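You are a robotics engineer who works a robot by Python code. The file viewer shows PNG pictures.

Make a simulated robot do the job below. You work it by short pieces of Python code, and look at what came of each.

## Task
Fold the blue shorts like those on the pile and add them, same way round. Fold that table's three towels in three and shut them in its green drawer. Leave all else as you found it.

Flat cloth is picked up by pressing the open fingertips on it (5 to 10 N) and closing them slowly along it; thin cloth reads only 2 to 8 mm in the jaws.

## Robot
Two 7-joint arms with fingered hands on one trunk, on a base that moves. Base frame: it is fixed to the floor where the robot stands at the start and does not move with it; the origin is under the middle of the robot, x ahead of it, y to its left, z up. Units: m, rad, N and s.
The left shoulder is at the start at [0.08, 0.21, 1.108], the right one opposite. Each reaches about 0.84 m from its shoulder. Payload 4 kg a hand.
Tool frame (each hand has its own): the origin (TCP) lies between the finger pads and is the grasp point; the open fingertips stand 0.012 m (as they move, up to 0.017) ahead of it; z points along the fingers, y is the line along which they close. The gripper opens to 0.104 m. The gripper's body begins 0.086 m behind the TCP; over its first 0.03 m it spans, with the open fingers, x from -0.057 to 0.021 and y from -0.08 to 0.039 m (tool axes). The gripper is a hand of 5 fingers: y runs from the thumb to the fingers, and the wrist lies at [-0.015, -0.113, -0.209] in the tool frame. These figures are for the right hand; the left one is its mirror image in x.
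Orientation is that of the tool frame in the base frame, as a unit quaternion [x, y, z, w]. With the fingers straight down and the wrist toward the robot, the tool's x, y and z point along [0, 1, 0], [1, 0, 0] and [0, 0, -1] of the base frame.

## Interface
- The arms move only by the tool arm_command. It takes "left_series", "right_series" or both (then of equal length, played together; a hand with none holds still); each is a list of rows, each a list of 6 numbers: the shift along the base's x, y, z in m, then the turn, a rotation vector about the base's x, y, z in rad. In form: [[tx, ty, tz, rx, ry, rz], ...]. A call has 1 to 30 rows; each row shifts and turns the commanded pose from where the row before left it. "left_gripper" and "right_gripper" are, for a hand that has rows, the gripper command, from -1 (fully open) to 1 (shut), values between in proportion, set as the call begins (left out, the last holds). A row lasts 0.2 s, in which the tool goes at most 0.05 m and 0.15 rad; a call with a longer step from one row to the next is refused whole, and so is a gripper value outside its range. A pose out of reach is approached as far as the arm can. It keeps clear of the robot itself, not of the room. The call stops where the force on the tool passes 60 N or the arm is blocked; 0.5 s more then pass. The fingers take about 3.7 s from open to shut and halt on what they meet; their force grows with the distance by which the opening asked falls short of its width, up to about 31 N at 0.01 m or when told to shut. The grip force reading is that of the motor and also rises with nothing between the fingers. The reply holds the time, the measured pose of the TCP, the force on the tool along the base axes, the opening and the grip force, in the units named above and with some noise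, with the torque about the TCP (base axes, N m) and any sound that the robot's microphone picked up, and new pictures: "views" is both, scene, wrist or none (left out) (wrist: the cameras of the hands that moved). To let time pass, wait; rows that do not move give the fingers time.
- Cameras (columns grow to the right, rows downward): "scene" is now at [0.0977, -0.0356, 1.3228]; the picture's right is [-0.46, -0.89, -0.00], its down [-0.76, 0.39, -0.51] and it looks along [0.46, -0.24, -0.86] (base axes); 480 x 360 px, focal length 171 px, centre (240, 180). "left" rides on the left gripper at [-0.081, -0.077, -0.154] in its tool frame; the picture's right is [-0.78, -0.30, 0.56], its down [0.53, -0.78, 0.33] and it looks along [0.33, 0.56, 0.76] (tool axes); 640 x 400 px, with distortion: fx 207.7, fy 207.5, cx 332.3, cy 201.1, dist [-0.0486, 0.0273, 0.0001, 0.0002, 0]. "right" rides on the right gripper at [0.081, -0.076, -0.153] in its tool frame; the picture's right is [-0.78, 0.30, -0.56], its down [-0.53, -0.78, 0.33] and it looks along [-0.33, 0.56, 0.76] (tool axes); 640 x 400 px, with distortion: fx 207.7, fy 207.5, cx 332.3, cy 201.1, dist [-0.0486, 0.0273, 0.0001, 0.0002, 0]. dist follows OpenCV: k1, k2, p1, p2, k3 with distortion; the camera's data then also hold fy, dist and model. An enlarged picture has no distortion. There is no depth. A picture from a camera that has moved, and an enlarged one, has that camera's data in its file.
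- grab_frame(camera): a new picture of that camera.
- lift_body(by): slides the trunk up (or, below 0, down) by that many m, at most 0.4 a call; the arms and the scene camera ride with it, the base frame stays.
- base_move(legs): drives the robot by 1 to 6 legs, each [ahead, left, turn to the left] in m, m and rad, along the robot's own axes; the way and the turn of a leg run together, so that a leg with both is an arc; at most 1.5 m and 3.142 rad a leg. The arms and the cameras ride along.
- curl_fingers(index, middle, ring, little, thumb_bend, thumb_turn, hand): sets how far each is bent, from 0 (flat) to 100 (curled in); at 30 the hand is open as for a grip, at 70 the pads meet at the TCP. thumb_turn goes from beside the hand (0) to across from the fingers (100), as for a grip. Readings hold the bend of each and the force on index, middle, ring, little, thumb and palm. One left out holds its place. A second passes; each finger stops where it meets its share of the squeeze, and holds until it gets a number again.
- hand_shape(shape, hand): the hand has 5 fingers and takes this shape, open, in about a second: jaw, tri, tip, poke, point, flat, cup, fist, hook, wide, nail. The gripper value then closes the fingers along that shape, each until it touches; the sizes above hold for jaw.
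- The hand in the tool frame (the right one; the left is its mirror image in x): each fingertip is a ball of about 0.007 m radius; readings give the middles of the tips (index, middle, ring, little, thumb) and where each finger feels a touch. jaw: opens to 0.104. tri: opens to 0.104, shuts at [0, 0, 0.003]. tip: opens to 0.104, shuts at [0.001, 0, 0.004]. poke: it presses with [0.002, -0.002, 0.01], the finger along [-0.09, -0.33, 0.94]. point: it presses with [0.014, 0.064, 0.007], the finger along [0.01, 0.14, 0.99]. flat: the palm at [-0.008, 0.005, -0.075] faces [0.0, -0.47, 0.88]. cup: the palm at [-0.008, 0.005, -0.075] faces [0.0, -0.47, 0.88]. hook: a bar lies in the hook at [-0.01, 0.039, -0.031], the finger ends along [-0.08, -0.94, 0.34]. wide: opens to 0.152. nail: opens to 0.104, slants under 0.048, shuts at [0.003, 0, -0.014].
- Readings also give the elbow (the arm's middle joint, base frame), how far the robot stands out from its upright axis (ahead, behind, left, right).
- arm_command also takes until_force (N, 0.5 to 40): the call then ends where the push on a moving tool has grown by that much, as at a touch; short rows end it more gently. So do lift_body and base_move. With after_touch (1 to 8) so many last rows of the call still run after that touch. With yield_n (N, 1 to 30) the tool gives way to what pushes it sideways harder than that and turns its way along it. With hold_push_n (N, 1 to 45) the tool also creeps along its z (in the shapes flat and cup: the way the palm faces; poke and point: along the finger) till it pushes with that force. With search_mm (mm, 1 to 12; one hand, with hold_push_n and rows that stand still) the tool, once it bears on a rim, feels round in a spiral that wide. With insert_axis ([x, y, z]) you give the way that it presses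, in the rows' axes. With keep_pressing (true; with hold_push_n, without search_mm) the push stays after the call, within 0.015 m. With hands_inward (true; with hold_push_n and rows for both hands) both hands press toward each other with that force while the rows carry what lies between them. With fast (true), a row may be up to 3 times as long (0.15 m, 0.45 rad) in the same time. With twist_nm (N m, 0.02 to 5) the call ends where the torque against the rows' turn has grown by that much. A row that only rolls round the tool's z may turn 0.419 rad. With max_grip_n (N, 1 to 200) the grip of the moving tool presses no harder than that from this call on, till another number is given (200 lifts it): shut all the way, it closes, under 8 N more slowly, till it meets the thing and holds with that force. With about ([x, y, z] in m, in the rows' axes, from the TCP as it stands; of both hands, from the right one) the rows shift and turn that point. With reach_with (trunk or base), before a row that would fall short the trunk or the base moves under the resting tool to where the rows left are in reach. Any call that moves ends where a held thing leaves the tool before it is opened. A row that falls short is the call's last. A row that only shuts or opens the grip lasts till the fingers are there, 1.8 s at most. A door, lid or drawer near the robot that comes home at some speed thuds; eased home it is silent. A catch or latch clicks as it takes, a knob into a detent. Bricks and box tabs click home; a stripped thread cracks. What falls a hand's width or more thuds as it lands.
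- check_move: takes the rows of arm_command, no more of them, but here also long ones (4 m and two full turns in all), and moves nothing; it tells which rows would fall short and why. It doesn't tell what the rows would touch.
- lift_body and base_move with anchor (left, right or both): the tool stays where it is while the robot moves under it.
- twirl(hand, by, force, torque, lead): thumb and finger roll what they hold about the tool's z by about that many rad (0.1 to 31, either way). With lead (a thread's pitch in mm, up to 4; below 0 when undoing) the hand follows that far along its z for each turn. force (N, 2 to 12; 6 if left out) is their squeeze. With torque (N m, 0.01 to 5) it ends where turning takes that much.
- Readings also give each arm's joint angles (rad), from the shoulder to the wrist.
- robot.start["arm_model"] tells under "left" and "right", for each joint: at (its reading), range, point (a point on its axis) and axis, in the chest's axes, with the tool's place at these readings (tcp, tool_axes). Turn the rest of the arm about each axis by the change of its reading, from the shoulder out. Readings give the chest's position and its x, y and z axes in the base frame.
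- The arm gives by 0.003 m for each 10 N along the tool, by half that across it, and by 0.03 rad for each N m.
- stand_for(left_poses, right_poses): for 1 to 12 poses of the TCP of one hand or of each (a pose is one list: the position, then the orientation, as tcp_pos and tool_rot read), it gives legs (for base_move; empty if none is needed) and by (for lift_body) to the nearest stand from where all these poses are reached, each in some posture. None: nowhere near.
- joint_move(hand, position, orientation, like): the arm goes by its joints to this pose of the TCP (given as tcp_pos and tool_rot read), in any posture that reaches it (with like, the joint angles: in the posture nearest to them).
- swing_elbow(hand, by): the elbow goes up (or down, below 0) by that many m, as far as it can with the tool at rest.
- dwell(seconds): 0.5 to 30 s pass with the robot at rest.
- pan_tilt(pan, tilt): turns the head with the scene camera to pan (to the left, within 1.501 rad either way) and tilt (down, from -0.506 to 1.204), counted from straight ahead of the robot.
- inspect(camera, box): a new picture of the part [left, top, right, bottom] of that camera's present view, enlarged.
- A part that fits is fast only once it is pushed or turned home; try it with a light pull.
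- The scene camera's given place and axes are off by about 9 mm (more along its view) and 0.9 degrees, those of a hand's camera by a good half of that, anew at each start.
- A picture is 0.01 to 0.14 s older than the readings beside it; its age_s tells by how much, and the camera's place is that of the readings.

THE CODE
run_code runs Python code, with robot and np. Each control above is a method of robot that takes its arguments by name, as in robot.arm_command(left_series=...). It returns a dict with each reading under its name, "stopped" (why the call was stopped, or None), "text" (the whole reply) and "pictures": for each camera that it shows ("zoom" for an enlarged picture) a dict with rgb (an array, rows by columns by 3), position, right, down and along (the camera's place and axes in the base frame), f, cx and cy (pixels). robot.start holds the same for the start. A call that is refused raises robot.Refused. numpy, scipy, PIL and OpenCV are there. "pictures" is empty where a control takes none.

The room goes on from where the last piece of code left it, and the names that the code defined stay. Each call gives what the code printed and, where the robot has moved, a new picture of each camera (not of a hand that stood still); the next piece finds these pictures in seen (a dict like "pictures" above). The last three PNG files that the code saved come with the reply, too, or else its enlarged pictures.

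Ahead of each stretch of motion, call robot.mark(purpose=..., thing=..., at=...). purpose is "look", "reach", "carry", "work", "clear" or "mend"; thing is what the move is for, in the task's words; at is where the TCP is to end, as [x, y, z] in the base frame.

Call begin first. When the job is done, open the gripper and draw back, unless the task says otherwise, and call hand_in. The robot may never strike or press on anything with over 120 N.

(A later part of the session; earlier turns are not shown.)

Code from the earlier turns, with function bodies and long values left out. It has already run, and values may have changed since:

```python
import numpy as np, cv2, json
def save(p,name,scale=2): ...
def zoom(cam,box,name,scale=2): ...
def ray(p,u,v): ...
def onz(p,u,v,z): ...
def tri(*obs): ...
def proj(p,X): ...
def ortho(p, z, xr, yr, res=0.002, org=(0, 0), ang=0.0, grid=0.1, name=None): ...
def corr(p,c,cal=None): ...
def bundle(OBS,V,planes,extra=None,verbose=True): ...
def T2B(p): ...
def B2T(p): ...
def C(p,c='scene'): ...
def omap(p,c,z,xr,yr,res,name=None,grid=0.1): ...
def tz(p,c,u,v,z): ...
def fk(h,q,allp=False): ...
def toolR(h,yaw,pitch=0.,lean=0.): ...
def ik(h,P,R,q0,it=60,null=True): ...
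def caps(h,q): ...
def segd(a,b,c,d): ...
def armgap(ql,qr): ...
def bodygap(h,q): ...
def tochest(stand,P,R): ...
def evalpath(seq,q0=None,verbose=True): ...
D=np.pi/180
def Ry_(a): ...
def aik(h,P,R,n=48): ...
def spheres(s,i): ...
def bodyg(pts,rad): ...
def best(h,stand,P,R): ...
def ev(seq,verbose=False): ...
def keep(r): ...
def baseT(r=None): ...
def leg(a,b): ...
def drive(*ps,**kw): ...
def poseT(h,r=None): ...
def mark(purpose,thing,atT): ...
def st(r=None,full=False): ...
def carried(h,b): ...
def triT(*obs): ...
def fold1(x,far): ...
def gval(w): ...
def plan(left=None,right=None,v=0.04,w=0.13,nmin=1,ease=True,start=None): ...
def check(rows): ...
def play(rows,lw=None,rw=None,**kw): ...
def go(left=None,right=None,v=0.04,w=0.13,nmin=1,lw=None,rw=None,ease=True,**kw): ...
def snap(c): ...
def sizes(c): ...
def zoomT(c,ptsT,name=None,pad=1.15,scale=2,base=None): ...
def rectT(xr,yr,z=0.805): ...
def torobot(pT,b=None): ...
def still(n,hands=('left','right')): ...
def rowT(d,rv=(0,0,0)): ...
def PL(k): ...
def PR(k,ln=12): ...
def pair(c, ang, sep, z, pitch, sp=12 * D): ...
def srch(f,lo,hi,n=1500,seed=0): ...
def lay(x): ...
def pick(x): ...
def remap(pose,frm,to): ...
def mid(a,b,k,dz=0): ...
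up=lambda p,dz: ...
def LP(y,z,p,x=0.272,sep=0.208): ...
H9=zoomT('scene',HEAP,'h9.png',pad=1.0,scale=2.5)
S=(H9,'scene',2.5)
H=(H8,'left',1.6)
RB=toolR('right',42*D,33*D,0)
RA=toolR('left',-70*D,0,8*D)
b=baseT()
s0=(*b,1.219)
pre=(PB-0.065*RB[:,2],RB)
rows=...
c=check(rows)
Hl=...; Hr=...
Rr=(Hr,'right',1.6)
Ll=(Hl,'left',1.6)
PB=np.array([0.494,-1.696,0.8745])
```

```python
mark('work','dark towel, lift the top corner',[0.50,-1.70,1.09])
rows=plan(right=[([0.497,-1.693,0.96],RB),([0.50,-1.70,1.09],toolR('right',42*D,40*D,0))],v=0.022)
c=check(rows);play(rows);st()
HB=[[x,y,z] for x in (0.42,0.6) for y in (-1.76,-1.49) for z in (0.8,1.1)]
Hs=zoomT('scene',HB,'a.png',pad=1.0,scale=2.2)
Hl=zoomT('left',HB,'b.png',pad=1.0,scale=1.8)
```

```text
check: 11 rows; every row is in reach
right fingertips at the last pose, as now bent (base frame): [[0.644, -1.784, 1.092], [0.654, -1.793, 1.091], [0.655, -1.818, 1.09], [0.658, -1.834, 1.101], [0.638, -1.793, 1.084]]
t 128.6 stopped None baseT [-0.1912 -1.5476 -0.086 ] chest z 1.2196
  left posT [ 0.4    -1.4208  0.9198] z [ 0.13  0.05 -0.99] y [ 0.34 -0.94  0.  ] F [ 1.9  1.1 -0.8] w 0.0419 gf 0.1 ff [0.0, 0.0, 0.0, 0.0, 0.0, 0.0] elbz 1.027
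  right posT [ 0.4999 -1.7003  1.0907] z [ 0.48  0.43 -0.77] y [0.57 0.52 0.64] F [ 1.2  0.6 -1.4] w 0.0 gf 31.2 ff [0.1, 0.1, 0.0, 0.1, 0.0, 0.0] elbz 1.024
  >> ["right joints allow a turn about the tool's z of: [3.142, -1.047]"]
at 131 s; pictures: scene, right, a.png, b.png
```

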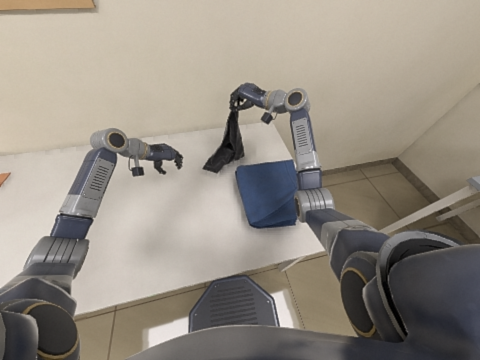

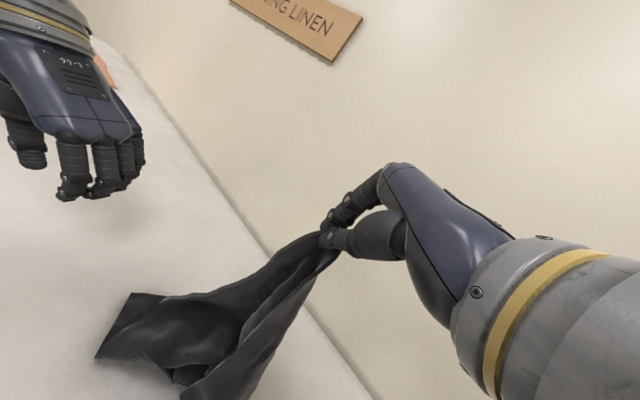

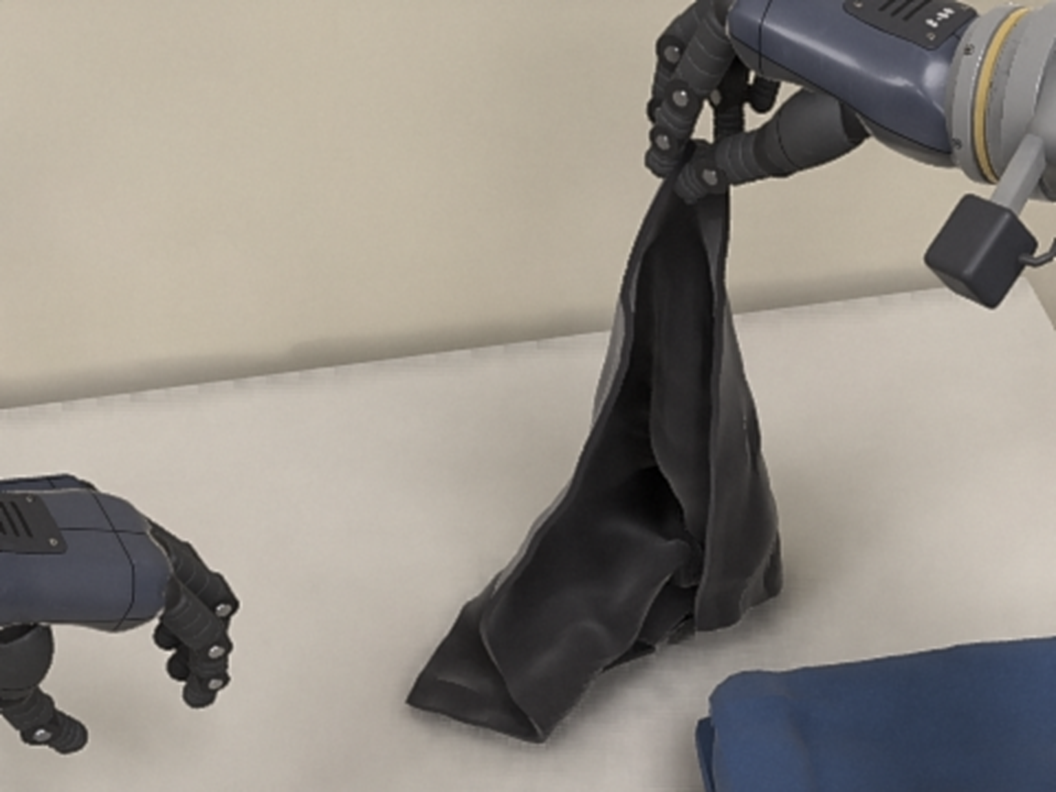

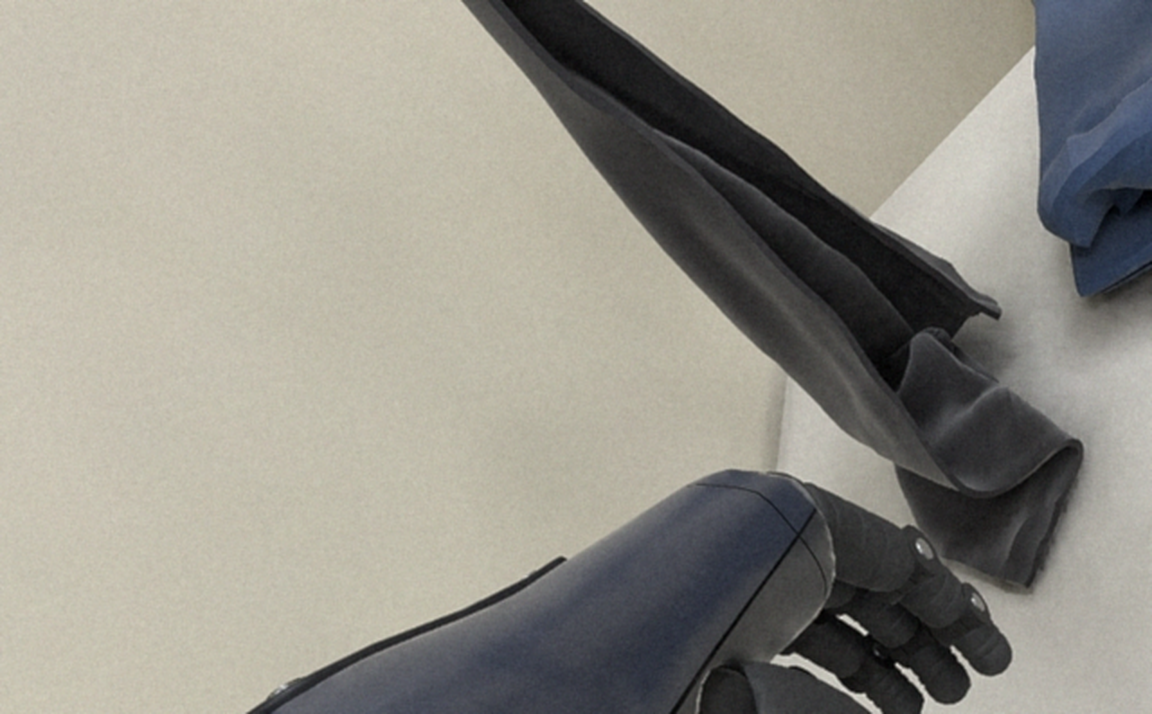

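```python
RA=toolR('left',-72*D,0,8*D);PA=np.array([0.478,-1.553,0.8135])
rows=plan(left=[(PA+[0,0.012,0.05],RA)],right=[([0.50,-1.765,1.098],toolR('right',45*D,40*D,0))],v=0.025)
c=check(rows)
mark('reach','dark towel, lying corner',PA+[0,0.012,0.05])
play(rows);st()
HB=[[x,y,z] for x in (0.42,0.55) for y in (-1.64,-1.5) for z in (0.8,0.88)]
Hs=zoomT('scene',HB,'a.png',pad=1.0,scale=2)
Hl=zoomT('left',HB,'b.png',pad=1.0,scale=1.5)
```

```text
check: 8 rows; every row is in reach
left fingertips at the last pose, as now bent (base frame): [[0.646, -1.663, 0.859], [0.662, -1.66, 0.863], [0.677, -1.659, 0.868], [0.692, -1.659, 0.882], [0.643, -1.605, 0.861]]
right fingertips at the last pose, as now bent (base frame): [[0.633, -1.847, 1.099], [0.642, -1.856, 1.098], [0.644, -1.882, 1.097], [0.648, -1.897, 1.108], [0.626, -1.856, 1.091]]
t 135.4 stopped None baseT [-0.1912 -1.5476 -0.086 ] chest z 1.2197
  left posT [ 0.4783 -1.5405  0.864 ] z [ 0.13  0.04 -0.99] y [ 0.31 -0.95  0.  ] F [ 2.2  3.  -0.4] w 0.0419 gf 0.0 ff [0.0, 0.1, 0.0, 0.1, 0.0, 0.0] elbz 1.062
  right posT [ 0.4999 -1.7653  1.0968] z [ 0.45  0.45 -0.77] y [0.55 0.54 0.64] F [0.1 0.2 0.5] w 0.0 gf 30.3 ff [0.1, 0.1, 0.0, 0.0, 0.0, 0.0] elbz 1.045
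  >> ["left joints allow a turn about the tool's z of: [0.349, -2.443]", "right joints allow a turn about the tool's z of: [3.142, -0.873]"]
at 136 s; pictures: scene, right, left, a.png, b.png
```

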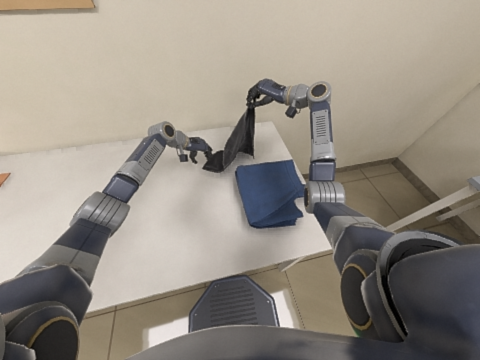

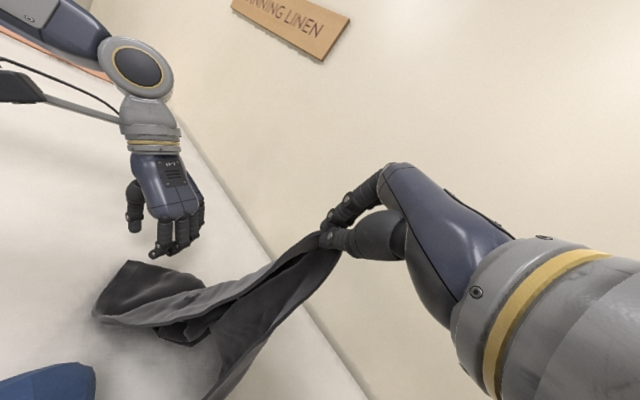

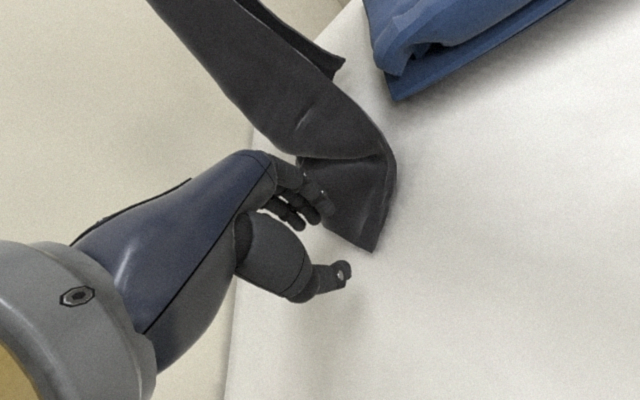

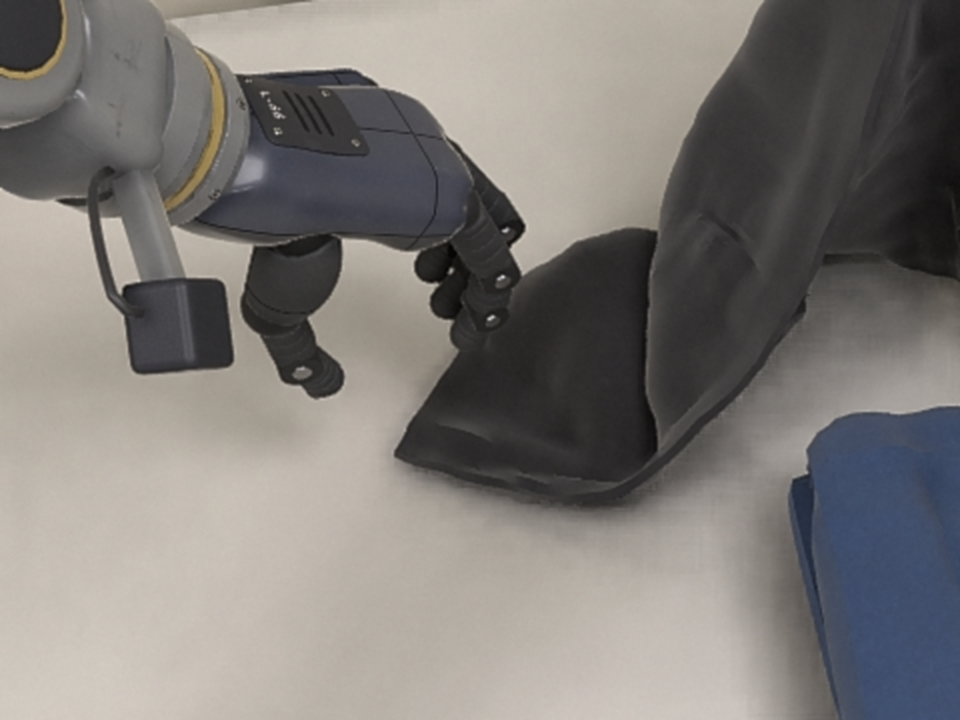

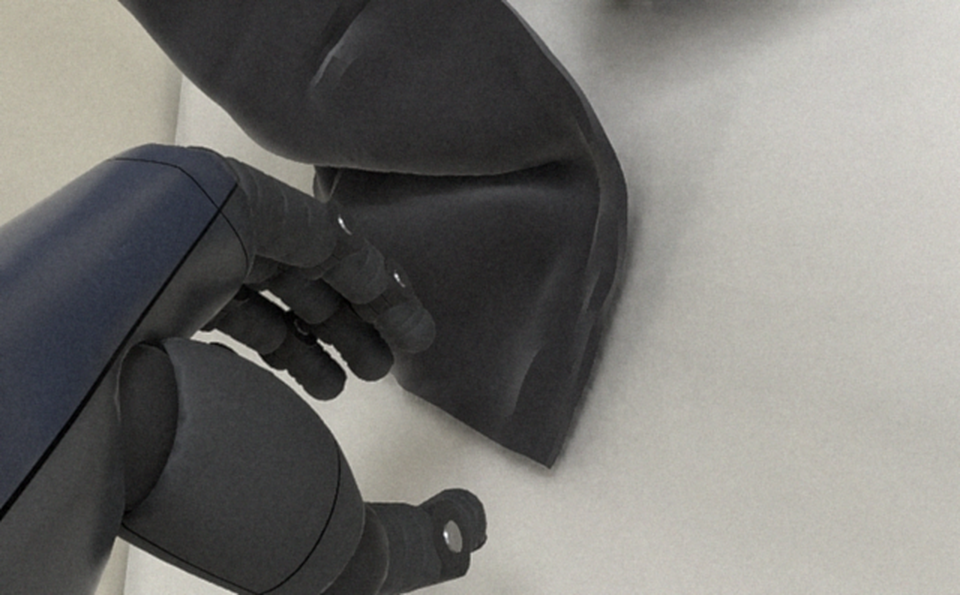

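```python
A2,e=triT((Hs,'scene',2,394,455),(Hl,'left',1.5,551,467),(seen['right'],'right',1,128,260));print(A2,e)
PA=np.array([A2[0]+0.005,A2[1]-0.023,0.818])
mark('work','dark towel, pinch the lying corner',PA)
r=go(left=[(PA+[0,0.002,0.015],RA),(PA,RA)],v=0.02)
r=keep(robot.arm_command(**still(8,('left',)),hold_push_n=7));st()
zoom('left',[240,150,420,320],'a.png',1.2)
r=keep(robot.arm_command(**still(10,('left',)),left_gripper=1,hold_push_n=7));st()
zoom('left',[240,150,420,320],'b.png',1.2);
```

```text
[ 0.4715 -1.5299  0.8101] [0.002  0.002  0.0014]
t 139.2 stopped None baseT [-0.1912 -1.5476 -0.086 ] chest z 1.2197
  left posT [ 0.4784 -1.5537  0.8136] z [ 0.13  0.03 -0.99] y [ 0.3  -0.95  0.01] F [0.2 1.7 6.7] w 0.0424 gf 0.0 ff [0.1, 0.1, 0.0, 0.0, 0.0, 0.1] elbz 1.052
  right posT [ 0.4999 -1.7652  1.0967] z [ 0.45  0.45 -0.77] y [0.55 0.54 0.64] F [0.2 0.6 0.2] w 0.0 gf 30.6 ff [0.0, 0.1, 0.0, 0.1, 0.1, 0.0] elbz 1.045
  >> ["left joints allow a turn about the tool's z of: [0.175, -2.269]"]
t 143.5 stopped None baseT [-0.1912 -1.5476 -0.086 ] chest z 1.2197
  left posT [ 0.4786 -1.5542  0.815 ] z [ 0.14  0.04 -0.99] y [ 0.3  -0.95  0.01] F [1.5 0.4 7.4] w 0.0 gf 31.5 ff [0.0, 0.1, 0.0, 0.0, 0.0, 0.0] elbz 1.053
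  right posT [ 0.4994 -1.7655  1.0971] z [ 0.45  0.45 -0.77] y [0.55 0.54 0.64] F [ 0.4  0.2 -0.5] w 0.0 gf 31.3 ff [0.0, 0.0, 0.1, 0.0, 0.0, 0.1] elbz 1.045
  >> ["left joints allow a turn about the tool's z of: [0.175, -2.269]"]
at 144 s; pictures: scene, left, a.png, b.png
```

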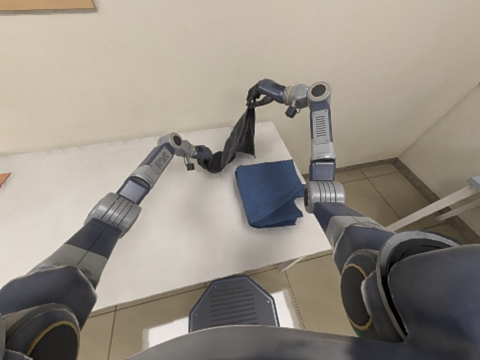

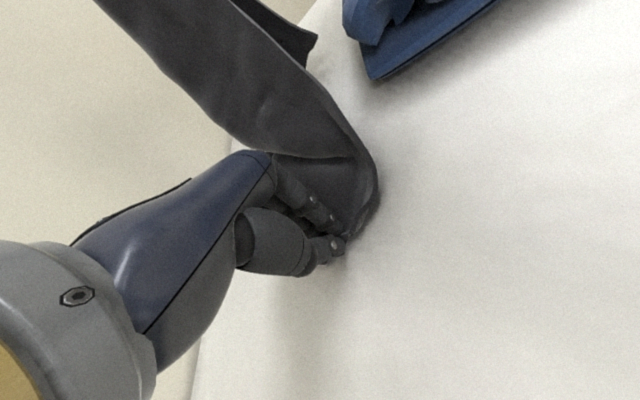

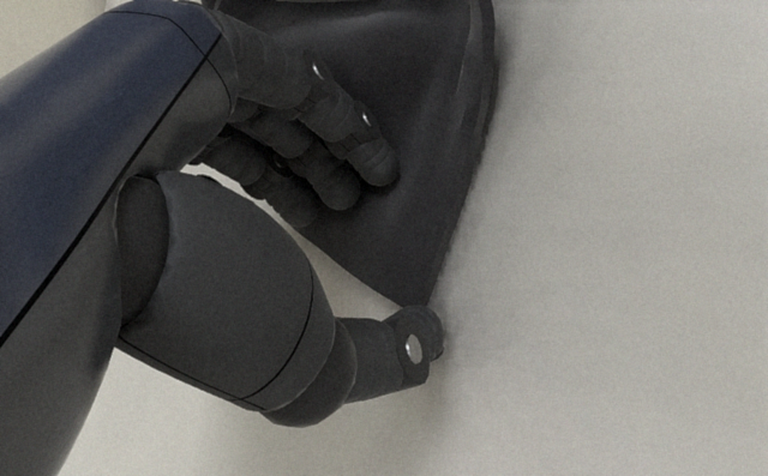

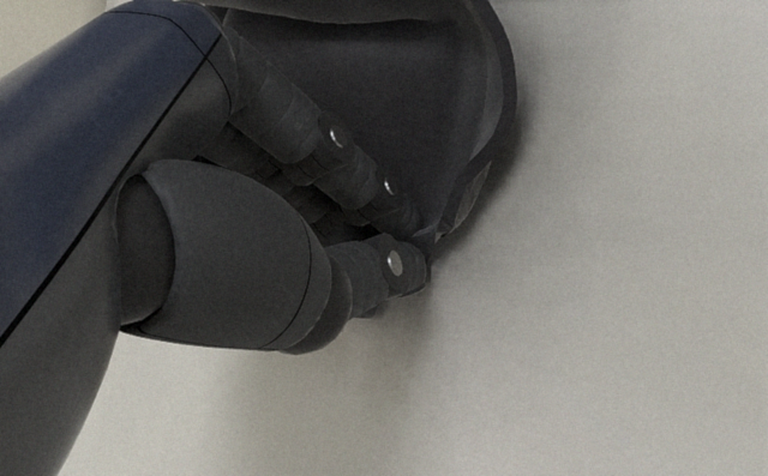

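```python
mark('work','dark towel, spread it by two corners',[0.47,-1.29,1.13])
RLh=toolR('left',-45*D,30*D,0);RRh=toolR('right',45*D,35*D,0)
rows=plan(left=[([0.48,-1.53,0.87],RA),([0.48,-1.42,1.0],toolR('left',-58*D,15*D,4*D)),([0.47,-1.29,1.13],RLh)],
          right=[([0.50,-1.76,1.105],toolR('right',45*D,40*D,0)),([0.49,-1.72,1.125],RRh),([0.47,-1.665,1.13],RRh)],v=0.025)
c=check(rows)
if 'every row is in reach' in c['text']:
    play(rows);st()
    Hs=zoomT('scene',[[0.47,y,z] for y in (-1.75,-1.2) for z in (0.8,1.16)],'a.png',pad=1.0,scale=2.5)
```

```text
check: 18 rows; every row is in reach
left fingertips at the last pose, as now bent (base frame): [[0.68, -1.394, 1.124], [0.691, -1.379, 1.123], [0.704, -1.369, 1.125], [0.714, -1.356, 1.137], [0.677, -1.38, 1.117]]
right fingertips at the last pose, as now bent (base frame): [[0.621, -1.743, 1.131], [0.631, -1.752, 1.13], [0.633, -1.778, 1.13], [0.638, -1.792, 1.141], [0.614, -1.753, 1.124]]
t 148.2 stopped None baseT [-0.1912 -1.5476 -0.086 ] chest z 1.2199
  left posT [ 0.4685 -1.289   1.1253] z [ 0.34 -0.35 -0.87] y [ 0.62 -0.61  0.49] F [ 0.9  2.1 -1.9] w 0.0 gf 30.3 ff [0.1, 0.1, 0.1, 0.0, 0.1, 0.0] elbz 1.071
  right posT [ 0.4701 -1.6644  1.1302] z [ 0.41  0.4  -0.82] y [0.58 0.58 0.58] F [ 1.1 -0.1  0. ] w 0.0 gf 30.8 ff [0.0, 0.0, 0.0, 0.0, 0.1, 0.0] elbz 1.04
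  >> ["left joints allow a turn about the tool's z of: [1.222, -3.316]", "right joints allow a turn about the tool's z of: [3.142, -1.396]"]
at 150 s; pictures: scene, right, left, a.png
```

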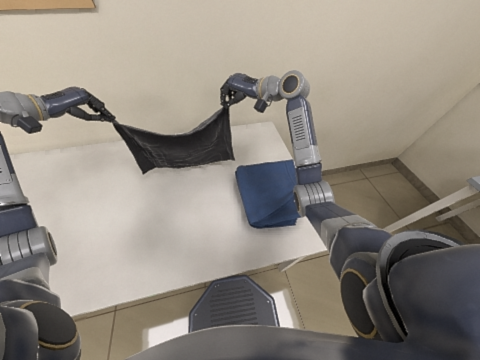

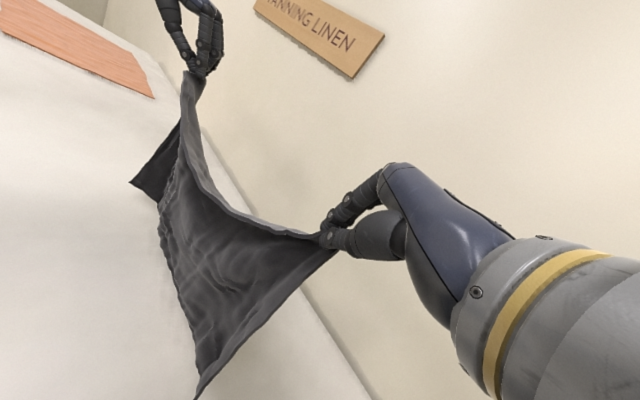

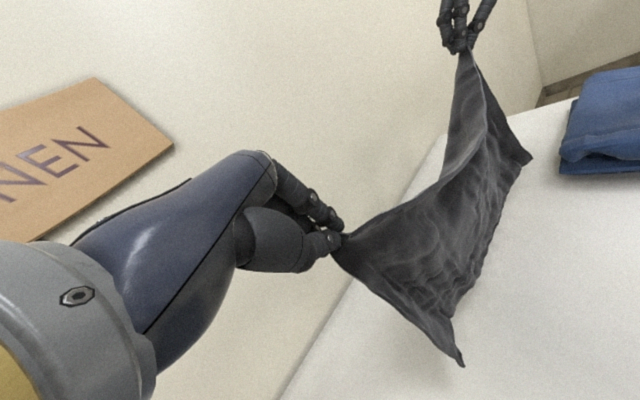

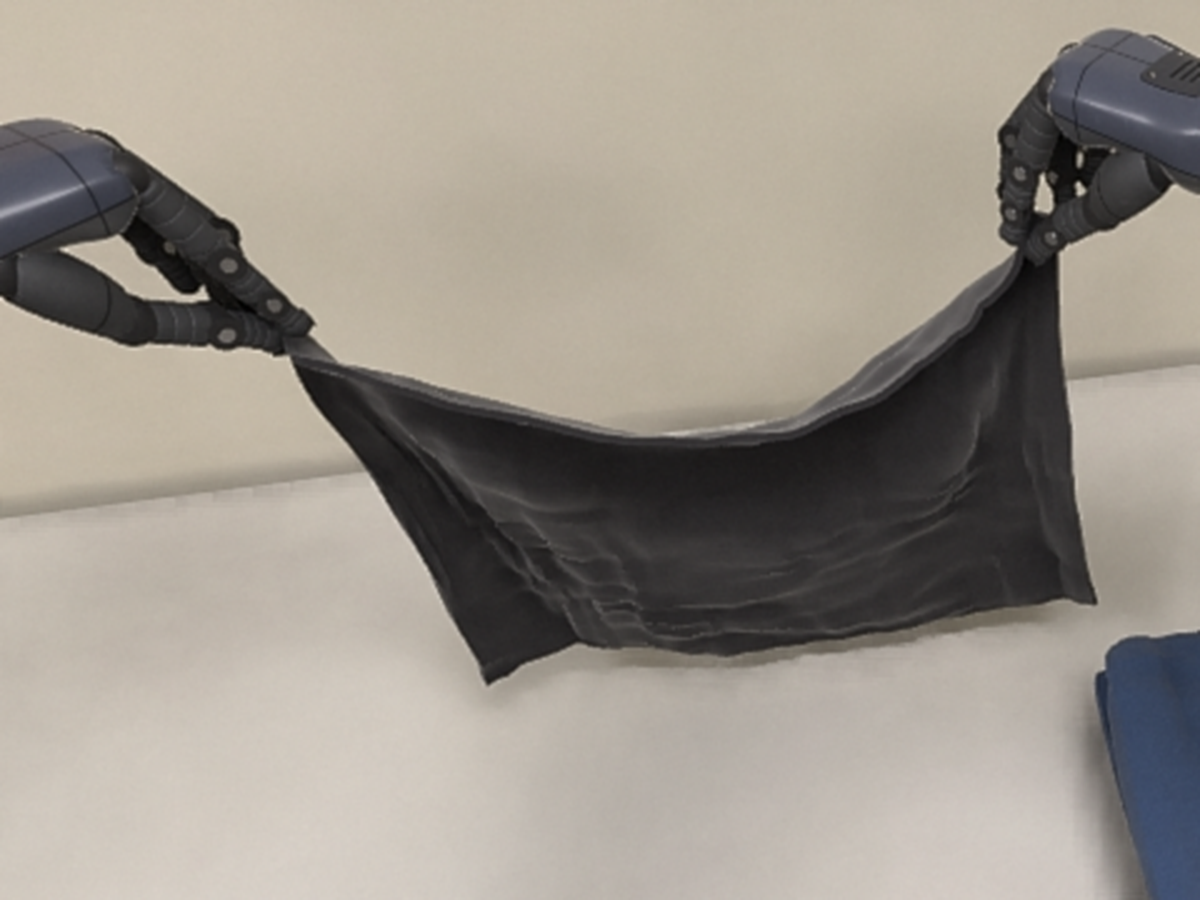

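```python
Lx,Rx=seen['left'],seen['right']
print('lower left',triT((Hs,'scene',2.5,488,684),(Lx,'left',1,463,366),(Rx,'right',1,130,183)))
print('lower right',triT((Hs,'scene',2.5,1096,603),(Lx,'left',1,531,161),(Rx,'right',1,194,399)))
# top edge: intersect scene rays with the cone of the left camera's edge polyline
edgeS=[(335,368),(420,395),(520,420),(620,440),(720,443),(800,432),(880,385),(960,330),(1015,270)]
edgeL=np.array([(345,237),(370,220),(405,200),(440,181),(465,160),(485,138),(484,100),(476,70),(468,52)],float)
tt=np.linspace(0,1,300);EL=np.stack([np.interp(tt,np.linspace(0,1,len(edgeL)),edgeL[:,i]) for i in (0,1)],1)
P=[]
for u,v in edgeS:
    o,d=ray(corr(Hs,'scene'),u/2.5,v/2.5);s=np.linspace(0.55,0.95,400);X=o+s[:,None]*d
    uv=proj(corr(Lx,'left'),X);dd=np.linalg.norm(uv[:,None]-EL[None],axis=2).min(1);i=np.nanargmin(dd);P.append(B2T(X[i]));print(P[-1],round(dd[i],1))
```

```text
lower left (array([ 0.4487, -1.2843,  0.8679]), array([0.0048, 0.0011, 0.004 ]))
lower right (array([ 0.4439, -1.6852,  0.8636]), array([0.0013, 0.0012, 0.0017]))
[ 0.4346 -1.3212  1.1217] 0.4
[ 0.4221 -1.3548  1.1106] 0.3
[ 0.4105 -1.3958  1.0984] 0.1
[ 0.4182 -1.4336  1.0734] 4.8
[ 0.442  -1.476   1.0447] 2.0
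[ 0.5222 -1.5106  0.9818] 0.1
[ 0.4379 -1.567   1.0719] 0.2
[ 0.4526 -1.6141  1.0893] 0.3
[ 0.4648 -1.6477  1.113 ] 0.1
at 150 s; pictures: none, as the robot has not moved
```

```python
YC=-1.05
mark('carry','dark towel to the free middle of the table',[0.5,YC+0.2,1.13])
r=go(left=[([0.50,-1.405+0.0,1.135],RLh)],right=[([0.50,-1.81,1.135],RRh)],v=0.025) if False else None
b=baseT();SD=(-0.31,YC,0.0)
tl=remap((np.array([0.47,YC+0.2025,1.13]),RLh),SD,b);tr=remap((np.array([0.47,YC-0.2025,1.13]),RRh),SD,b);print(tl[0],tr[0])
ev([((*SD,1.22),([x,YC+0.205,z],RLh),([x,YC-0.205,z],RRh)) for x,z in ((0.47,1.13),(0.3,0.97),(0.12,0.83))],True)
drive(SD);st()
rows=plan(left=[([0.47,YC+0.2025,1.12],RLh)],right=[([0.47,YC-0.2025,1.12],RRh)],v=0.022)
c=check(rows)
if 'every row is in reach' in c['text']:
    play(rows);st()
    Hs=zoomT('scene',[[0.47,y,z] for y in (YC-0.28,YC+0.28) for z in (0.8,1.16)],'a.png',pad=1.0,scale=2.5)
```

```text
[ 0.6033 -1.4129  1.13  ] [ 0.5686 -1.8164  1.13  ]
d0.588 m0.55 ph0.4 ez1.18 bg0.11 [ 0.3  1.5 -0.4  0.3  1.4 -1.1 -1.1] | d0.583 m0.62 ph0.4 ez1.16 bg0.11 [ 0.3  1.4 -0.4  0.4  1.5 -1.1 -1.2] gap 0.370
d0.443 m0.87 ph0.4 ez0.98 bg0.10 [ 0.7  0.7 -0.6  1.4  1.3 -1.1 -0.9] | d0.446 m0.92 ph0.4 ez0.97 bg0.09 [ 0.8  0.7 -0.6  1.3  1.4 -1.1 -1. ] gap 0.370
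d0.375 m0.24 ph1.5 ez1.08 bg0.13 [ 1.6  1.  -2.2  1.7  2.5 -0.4 -1.8] | d0.387 m0.17 ph1.4 ez1.06 bg0.13 [ 1.7  1.  -2.2  1.6  2.6 -0.5 -2. ] gap 0.370
legs [[-0.14   0.492  0.086]] -> [-0.3103 -1.0471  0.002 ] stopped None
t 154.0 stopped None baseT [-0.3103 -1.0471  0.002 ] chest z 1.2198
  left posT [ 0.3256 -0.734   1.1252] z [ 0.37 -0.32 -0.87] y [ 0.67 -0.56  0.49] F [ 1.2  1.6 -1.6] w 0.0 gf 31.2 ff [0.1, 0.0, 0.0, 0.0, 0.1, 0.0] elbz 1.072
  right posT [ 0.3582 -1.1082  1.1303] z [ 0.37  0.44 -0.82] y [0.53 0.62 0.57] F [ 0.9  0.1 -0.9] w 0.0 gf 30.8 ff [0.0, 0.1, 0.0, 0.0, 0.0, 0.0] elbz 1.04
check: 10 rows; every row is in reach
left fingertips at the last pose, as now bent (base frame): [[0.759, -0.964, 1.119], [0.765, -0.941, 1.117], [0.781, -0.935, 1.12], [0.792, -0.922, 1.131], [0.758, -0.951, 1.117]]
right fingertips at the last pose, as now bent (base frame): [[0.693, -1.339, 1.121], [0.702, -1.348, 1.12], [0.704, -1.373, 1.119], [0.709, -1.388, 1.131], [0.686, -1.348, 1.114]]
t 158.1 stopped None baseT [-0.3103 -1.047   0.002 ] chest z 1.2198
  left posT [ 0.4711 -0.849   1.1199] z [ 0.35 -0.35 -0.87] y [ 0.62 -0.61  0.5 ] F [ 0.4  1.8 -0.9] w 0.0 gf 30.9 ff [0.1, 0.0, 0.1, 0.0, 0.0, 0.1] elbz 1.165
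  right posT [ 0.4702 -1.2534  1.1189] z [ 0.41  0.4  -0.82] y [0.58 0.58 0.58] F [-0.3  0.8 -0.1] w 0.0 gf 31.1 ff [0.0, 0.0, 0.0, 0.0, 0.0, 0.0] elbz 1.14
  >> ["left joints allow a turn about the tool's z of: [0.0, -2.094]", "right joints allow a turn about the tool's z of: [2.269, -0.175]"]
at 160 s; pictures: scene, right, left, a.png
```

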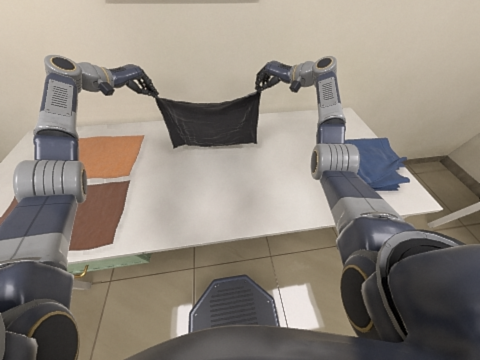

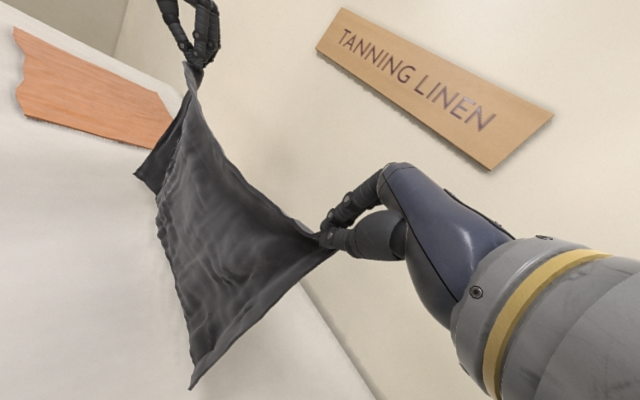

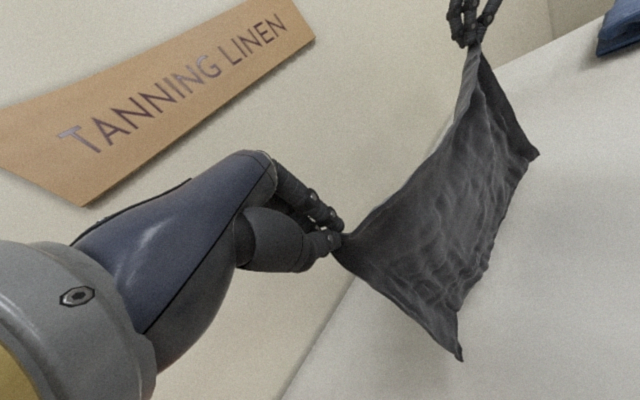

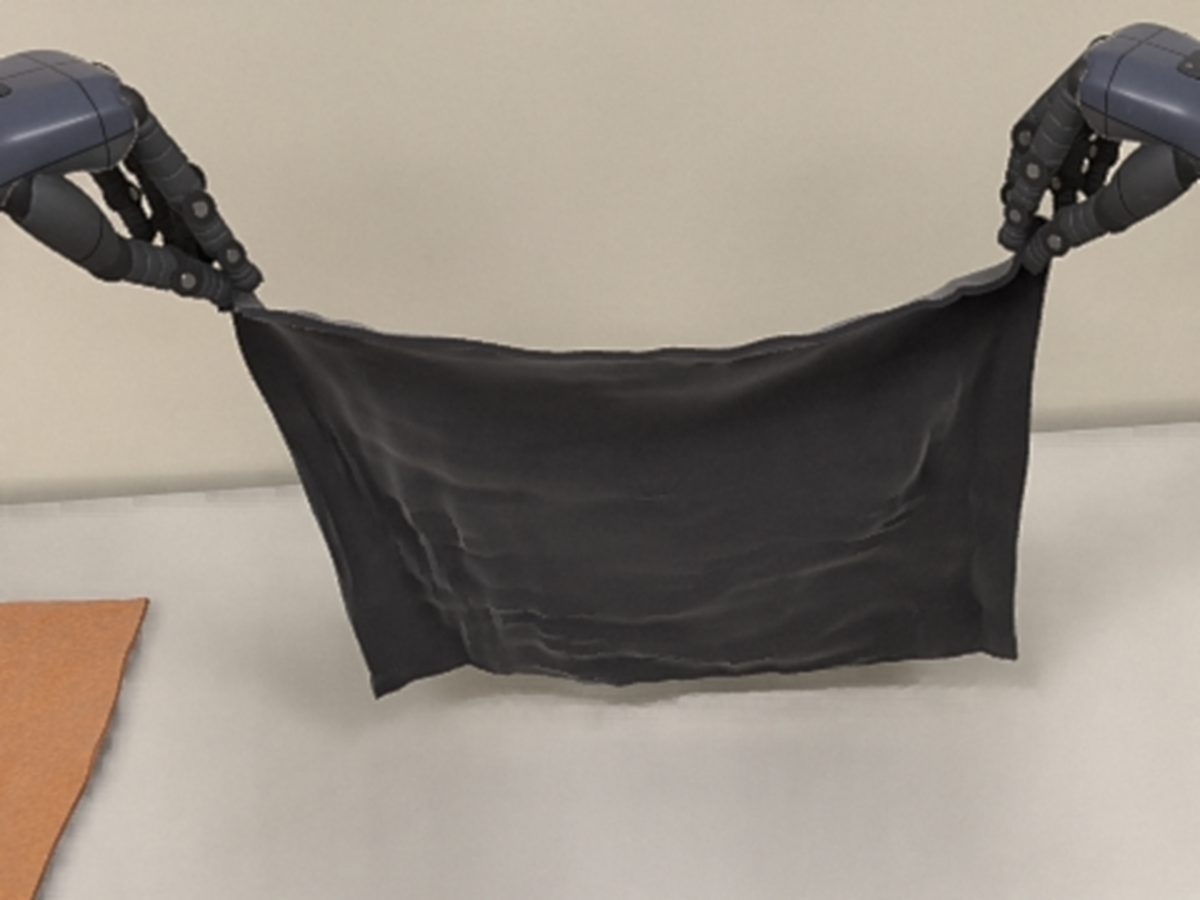

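```python
def HP(x,z,p,sep=0.418): return ([x,YC+sep/2,z],toolR('left',-45*D,p*D,0)),([x,YC-sep/2,z],toolR('right',45*D,p*D,0))
W=[HP(0.425,1.09,30),HP(0.33,1.01,27),HP(0.22,0.91,23),HP(0.14,0.84,20),HP(0.105,0.824,20,0.42)]
rows=plan(left=[w[0] for w in W],right=[w[1] for w in W],v=0.024)
c=check(rows)
if 'every row is in reach' in c['text']:
    mark('carry','dark towel, lay it flat',W[-1][0][0])
    play(rows);st()
    z=zoomT('scene',rectT((0.03,0.45),(YC-0.28,YC+0.28)),'a.png',pad=1.0,scale=2.5)
```

```text
check: 21 rows; every row is in reach
left fingertips at the last pose, as now bent (base frame): [[0.4, -0.891, 0.821], [0.405, -0.868, 0.822], [0.423, -0.862, 0.824], [0.434, -0.852, 0.836], [0.399, -0.877, 0.821]]
right fingertips at the last pose, as now bent (base frame): [[0.332, -1.282, 0.823], [0.341, -1.291, 0.822], [0.343, -1.316, 0.824], [0.351, -1.329, 0.837], [0.324, -1.292, 0.819]]
t 164.8 stopped None baseT [-0.3103 -1.047   0.002 ] chest z 1.2199
  left posT [ 0.1029 -0.8403  0.8238] z [ 0.24 -0.25 -0.94] y [ 0.66 -0.66  0.35] F [ 2.1 -1.3 -1.1] w 0.0 gf 30.3 ff [0.0, 0.2, 0.0, 0.0, 0.0, 0.0] elbz 0.922
  right posT [ 0.1034 -1.2594  0.8251] z [ 0.24  0.25 -0.94] y [0.66 0.66 0.35] F [0.2 1.  2.1] w 0.0 gf 31.0 ff [0.0, 0.1, 0.0, 0.0, 0.0, 0.0] elbz 0.922
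  >> ["left joints allow a turn about the tool's z of: [4.189, -2.618]", "right joints allow a turn about the tool's z of: [2.618, -4.189]"]
at 165 s; pictures: scene, right, left, a.png
```

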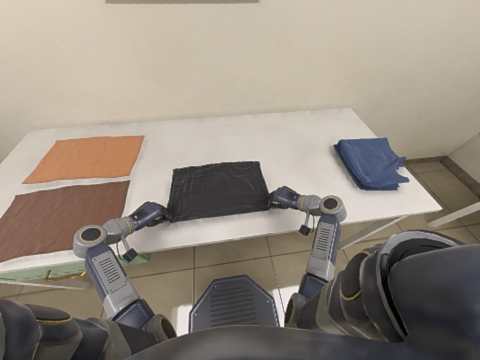

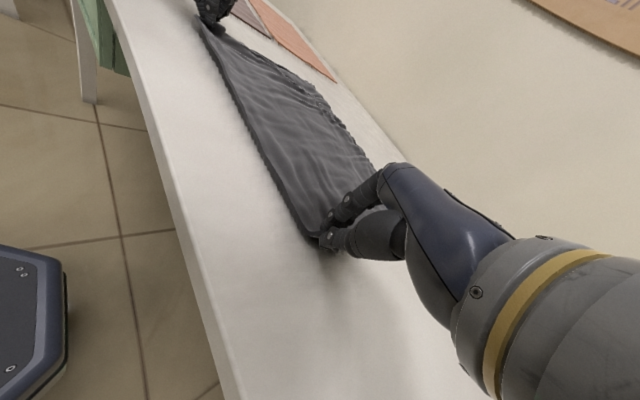

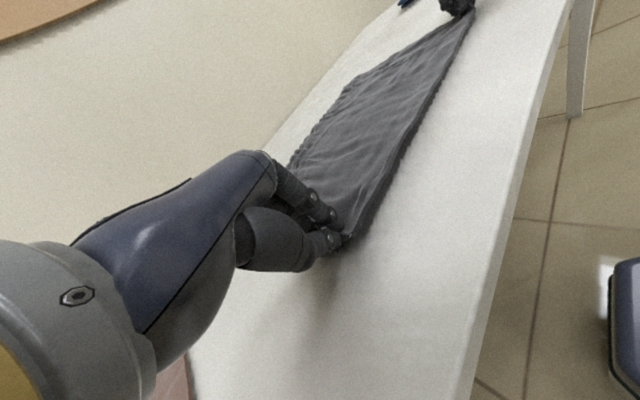

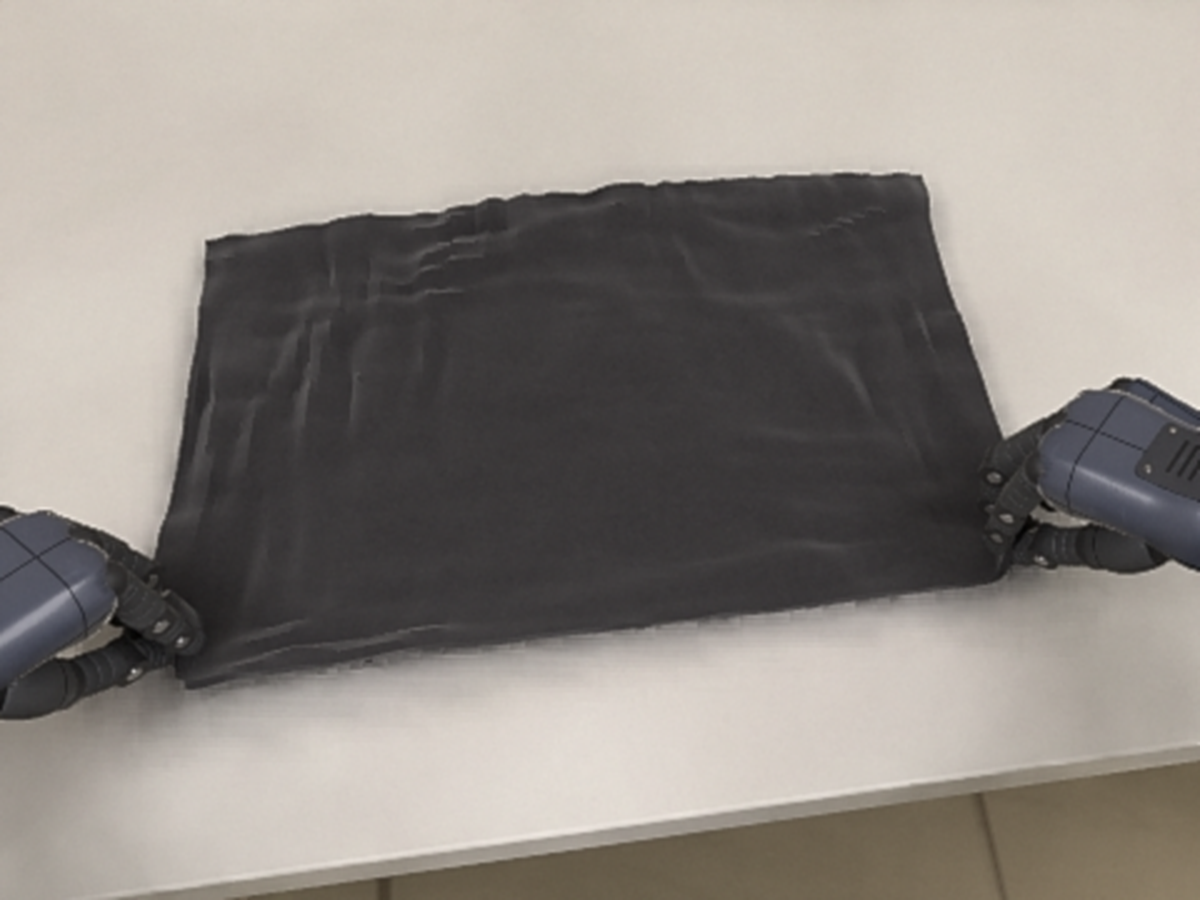

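```python
mark('clear','dark towel',[0.09,YC+0.23,0.9])
r=keep(robot.arm_command(**still(4),left_gripper=gval(0.034),right_gripper=gval(0.034)))
W=[HP(0.093,0.845,20,0.445),HP(0.11,0.92,12,0.45)]
r=go(left=[w[0] for w in W],right=[w[1] for w in W],v=0.025);st()
z=zoomT('scene',rectT((0.03,0.45),(YC-0.28,YC+0.28)),'a.png',pad=1.0,scale=2)
omap(z,'scene',0.806,(0.0,0.47),(YC-0.3,YC+0.3),0.0006,'o.png',grid=0.05)
def towelseq(x,far,xn,xf,yc,pit=25):
    X0,dY,psi,zc,ln,yn,yf=x;near='right' if far=='left' else 'left';sg=1 if far=='right' else -1
    s=(X0,yc+dY,sg*psi*D,zc);seq=[]
    for y,z_,p in ((0.21,0.812,0),(0.07,0.93,0),(-0.06,0.83,pit),(-0.21,0.812,0),(-0.07,0.93,0),(0.06,0.84,-pit)):
        d={far:([xf,yc+y,z_],toolR(far,sg*yf*D,sg*p*D,ln*D)),near:([xn,yc+y,z_],toolR(near,-sg*yn*D,-sg*p*D,0))}
        seq.append((s,d['left'],d['right']))
    return seq
for far in ('right','left'):
    x=srch(lambda x:towelseq(x,far,0.125,0.335,YC),[-0.35,-0.35,15,1.12,0,78,78],[-0.12,0.35,65,1.32,12,100,100],2000)
```

```text
t 169.1 stopped None baseT [-0.3103 -1.047   0.002 ] chest z 1.2196
  left posT [ 0.1101 -0.8255  0.9202] z [ 0.14 -0.15 -0.98] y [ 0.69 -0.69  0.21] F [ 1.1  0.3 -0.8] w 0.0338 gf 0.1 ff [0.0, 0.0, 0.1, 0.0, 0.0, 0.1] elbz 0.924
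  right posT [ 0.1094 -1.2744  0.9208] z [ 0.14  0.14 -0.98] y [0.69 0.69 0.2 ] F [ 0.6 -0.1 -1.6] w 0.0348 gf 0.1 ff [0.0, 0.0, 0.0, 0.0, 0.0, 0.0] elbz 0.921
  >> ["left joints allow a turn about the tool's z of: [3.142, -1.92]", "right joints allow a turn about the tool's z of: [1.92, -3.142]"]
best (np.float64(0.06413215052861831), array([-0.1509, -0.1339, 21.1077,  1.214 ,  8.5301, 91.2659, 95.3695]))
d0.423 m0.33 ph0.9 ez1.00 bg0.11 [ 1.1  0.8 -1.4  1.4  1.4 -1.7 -1.7] | d0.551 m0.95 ph0.4 ez1.01 bg0.05 [-0.3  0.9 -0.5  0.7  0.7 -1.  -0.8] gap 0.077
d0.319 m0.34 ph0.8 ez1.01 bg0.11 [ 0.9  0.8 -1.3  1.9  1.5 -1.7 -1. ] | d0.426 m0.54 ph0.4 ez0.98 bg0.07 [ 0.1  0.8 -0.6  1.4  0.8 -1.5 -0.7] gap 0.077
d0.356 m0.32 ph0.7 ez0.97 bg0.07 [ 0.1  0.6 -1.3  1.7  0.8 -1.7 -0.6] | d0.420 m0.79 ph0.4 ez0.93 bg0.07 [ 1.   0.4 -1.1  1.5  1.3 -1.2 -1.4] gap 0.081
d0.400 m0.69 ph0.4 ez0.94 bg0.05 [-0.2  0.4 -1.   1.6  0.8 -1.3 -0.8] | d0.385 m0.44 ph0.4 ez0.93 bg0.08 [ 1.3  0.4 -1.1  1.6  1.  -1.6 -1.4] gap 0.077
d0.309 m0.33 ph0.6 ez0.96 bg0.08 [ 0.3  0.6 -1.1  1.9  1.1 -1.7 -0.7] | d0.359 m0.37 ph0.4 ez0.96 bg0.08 [ 0.6  0.6 -0.7  1.7  0.9 -1.6 -0.9] gap 0.077
d0.410 m0.32 ph0.6 ez0.95 bg0.09 [ 1.1  0.5 -1.4  1.5  1.6 -1.7 -1.6] | d0.491 m0.45 ph0.4 ez0.99 bg0.06 [-0.2  0.8 -0.5  1.1  0.4 -1.6 -0.7] gap 0.070
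best (np.float64(0.06306504502521322), array([-0.1592,  0.1584, 24.6517,  1.1608,  1.3834, 96.3193, 94.6314]))
d0.380 m0.34 ph0.5 ez0.90 bg0.10 [ 1.2  0.6 -1.   1.6  1.1 -1.7 -1.1] | d0.391 m0.55 ph0.5 ez0.90 bg0.05 [-0.2  0.6 -1.   1.6  1.  -1.5 -0.8] gap 0.090
d0.379 m0.33 ph0.6 ez0.95 bg0.10 [ 0.6  0.9 -0.8  1.6  1.1 -1.7 -0.6] | d0.329 m0.34 ph0.8 ez0.97 bg0.09 [ 0.3  0.9 -1.1  1.9  1.5 -1.7 -0.7] gap 0.090
d0.510 m0.35 ph0.4 ez0.97 bg0.07 [-0.2  0.9 -0.5  1.   0.5 -1.7 -0.6] | d0.427 m0.32 ph0.8 ez0.94 bg0.11 [ 0.9  0.8 -1.3  1.4  1.8 -1.7 -1.6] gap 0.083
d0.563 m0.85 ph0.4 ez1.00 bg0.06 [-0.3  1.1 -0.4  0.6  0.8 -1.1 -0.8] | d0.439 m0.32 ph1.1 ez1.01 bg0.13 [ 1.   1.  -1.4  1.4  1.7 -1.7 -1.7] gap 0.090
d0.449 m0.41 ph0.4 ez0.97 bg0.08 [ 0.1  0.9 -0.5  1.3  0.9 -1.6 -0.6] | d0.348 m0.32 ph1.0 ez1.02 bg0.12 [ 0.7  1.1 -1.2  1.8  1.8 -1.7 -1.1] gap 0.090
d0.408 m0.77 ph0.6 ez0.90 bg0.09 [ 1.   0.6 -1.1  1.5  1.5 -1.2 -1.2] | d0.346 m0.32 ph0.9 ez0.98 bg0.09 [ 0.1  0.9 -1.4  1.8  1.1 -1.7 -0.6] gap 0.097
at 169 s; pictures: scene, right, left, a.png, o.png
```

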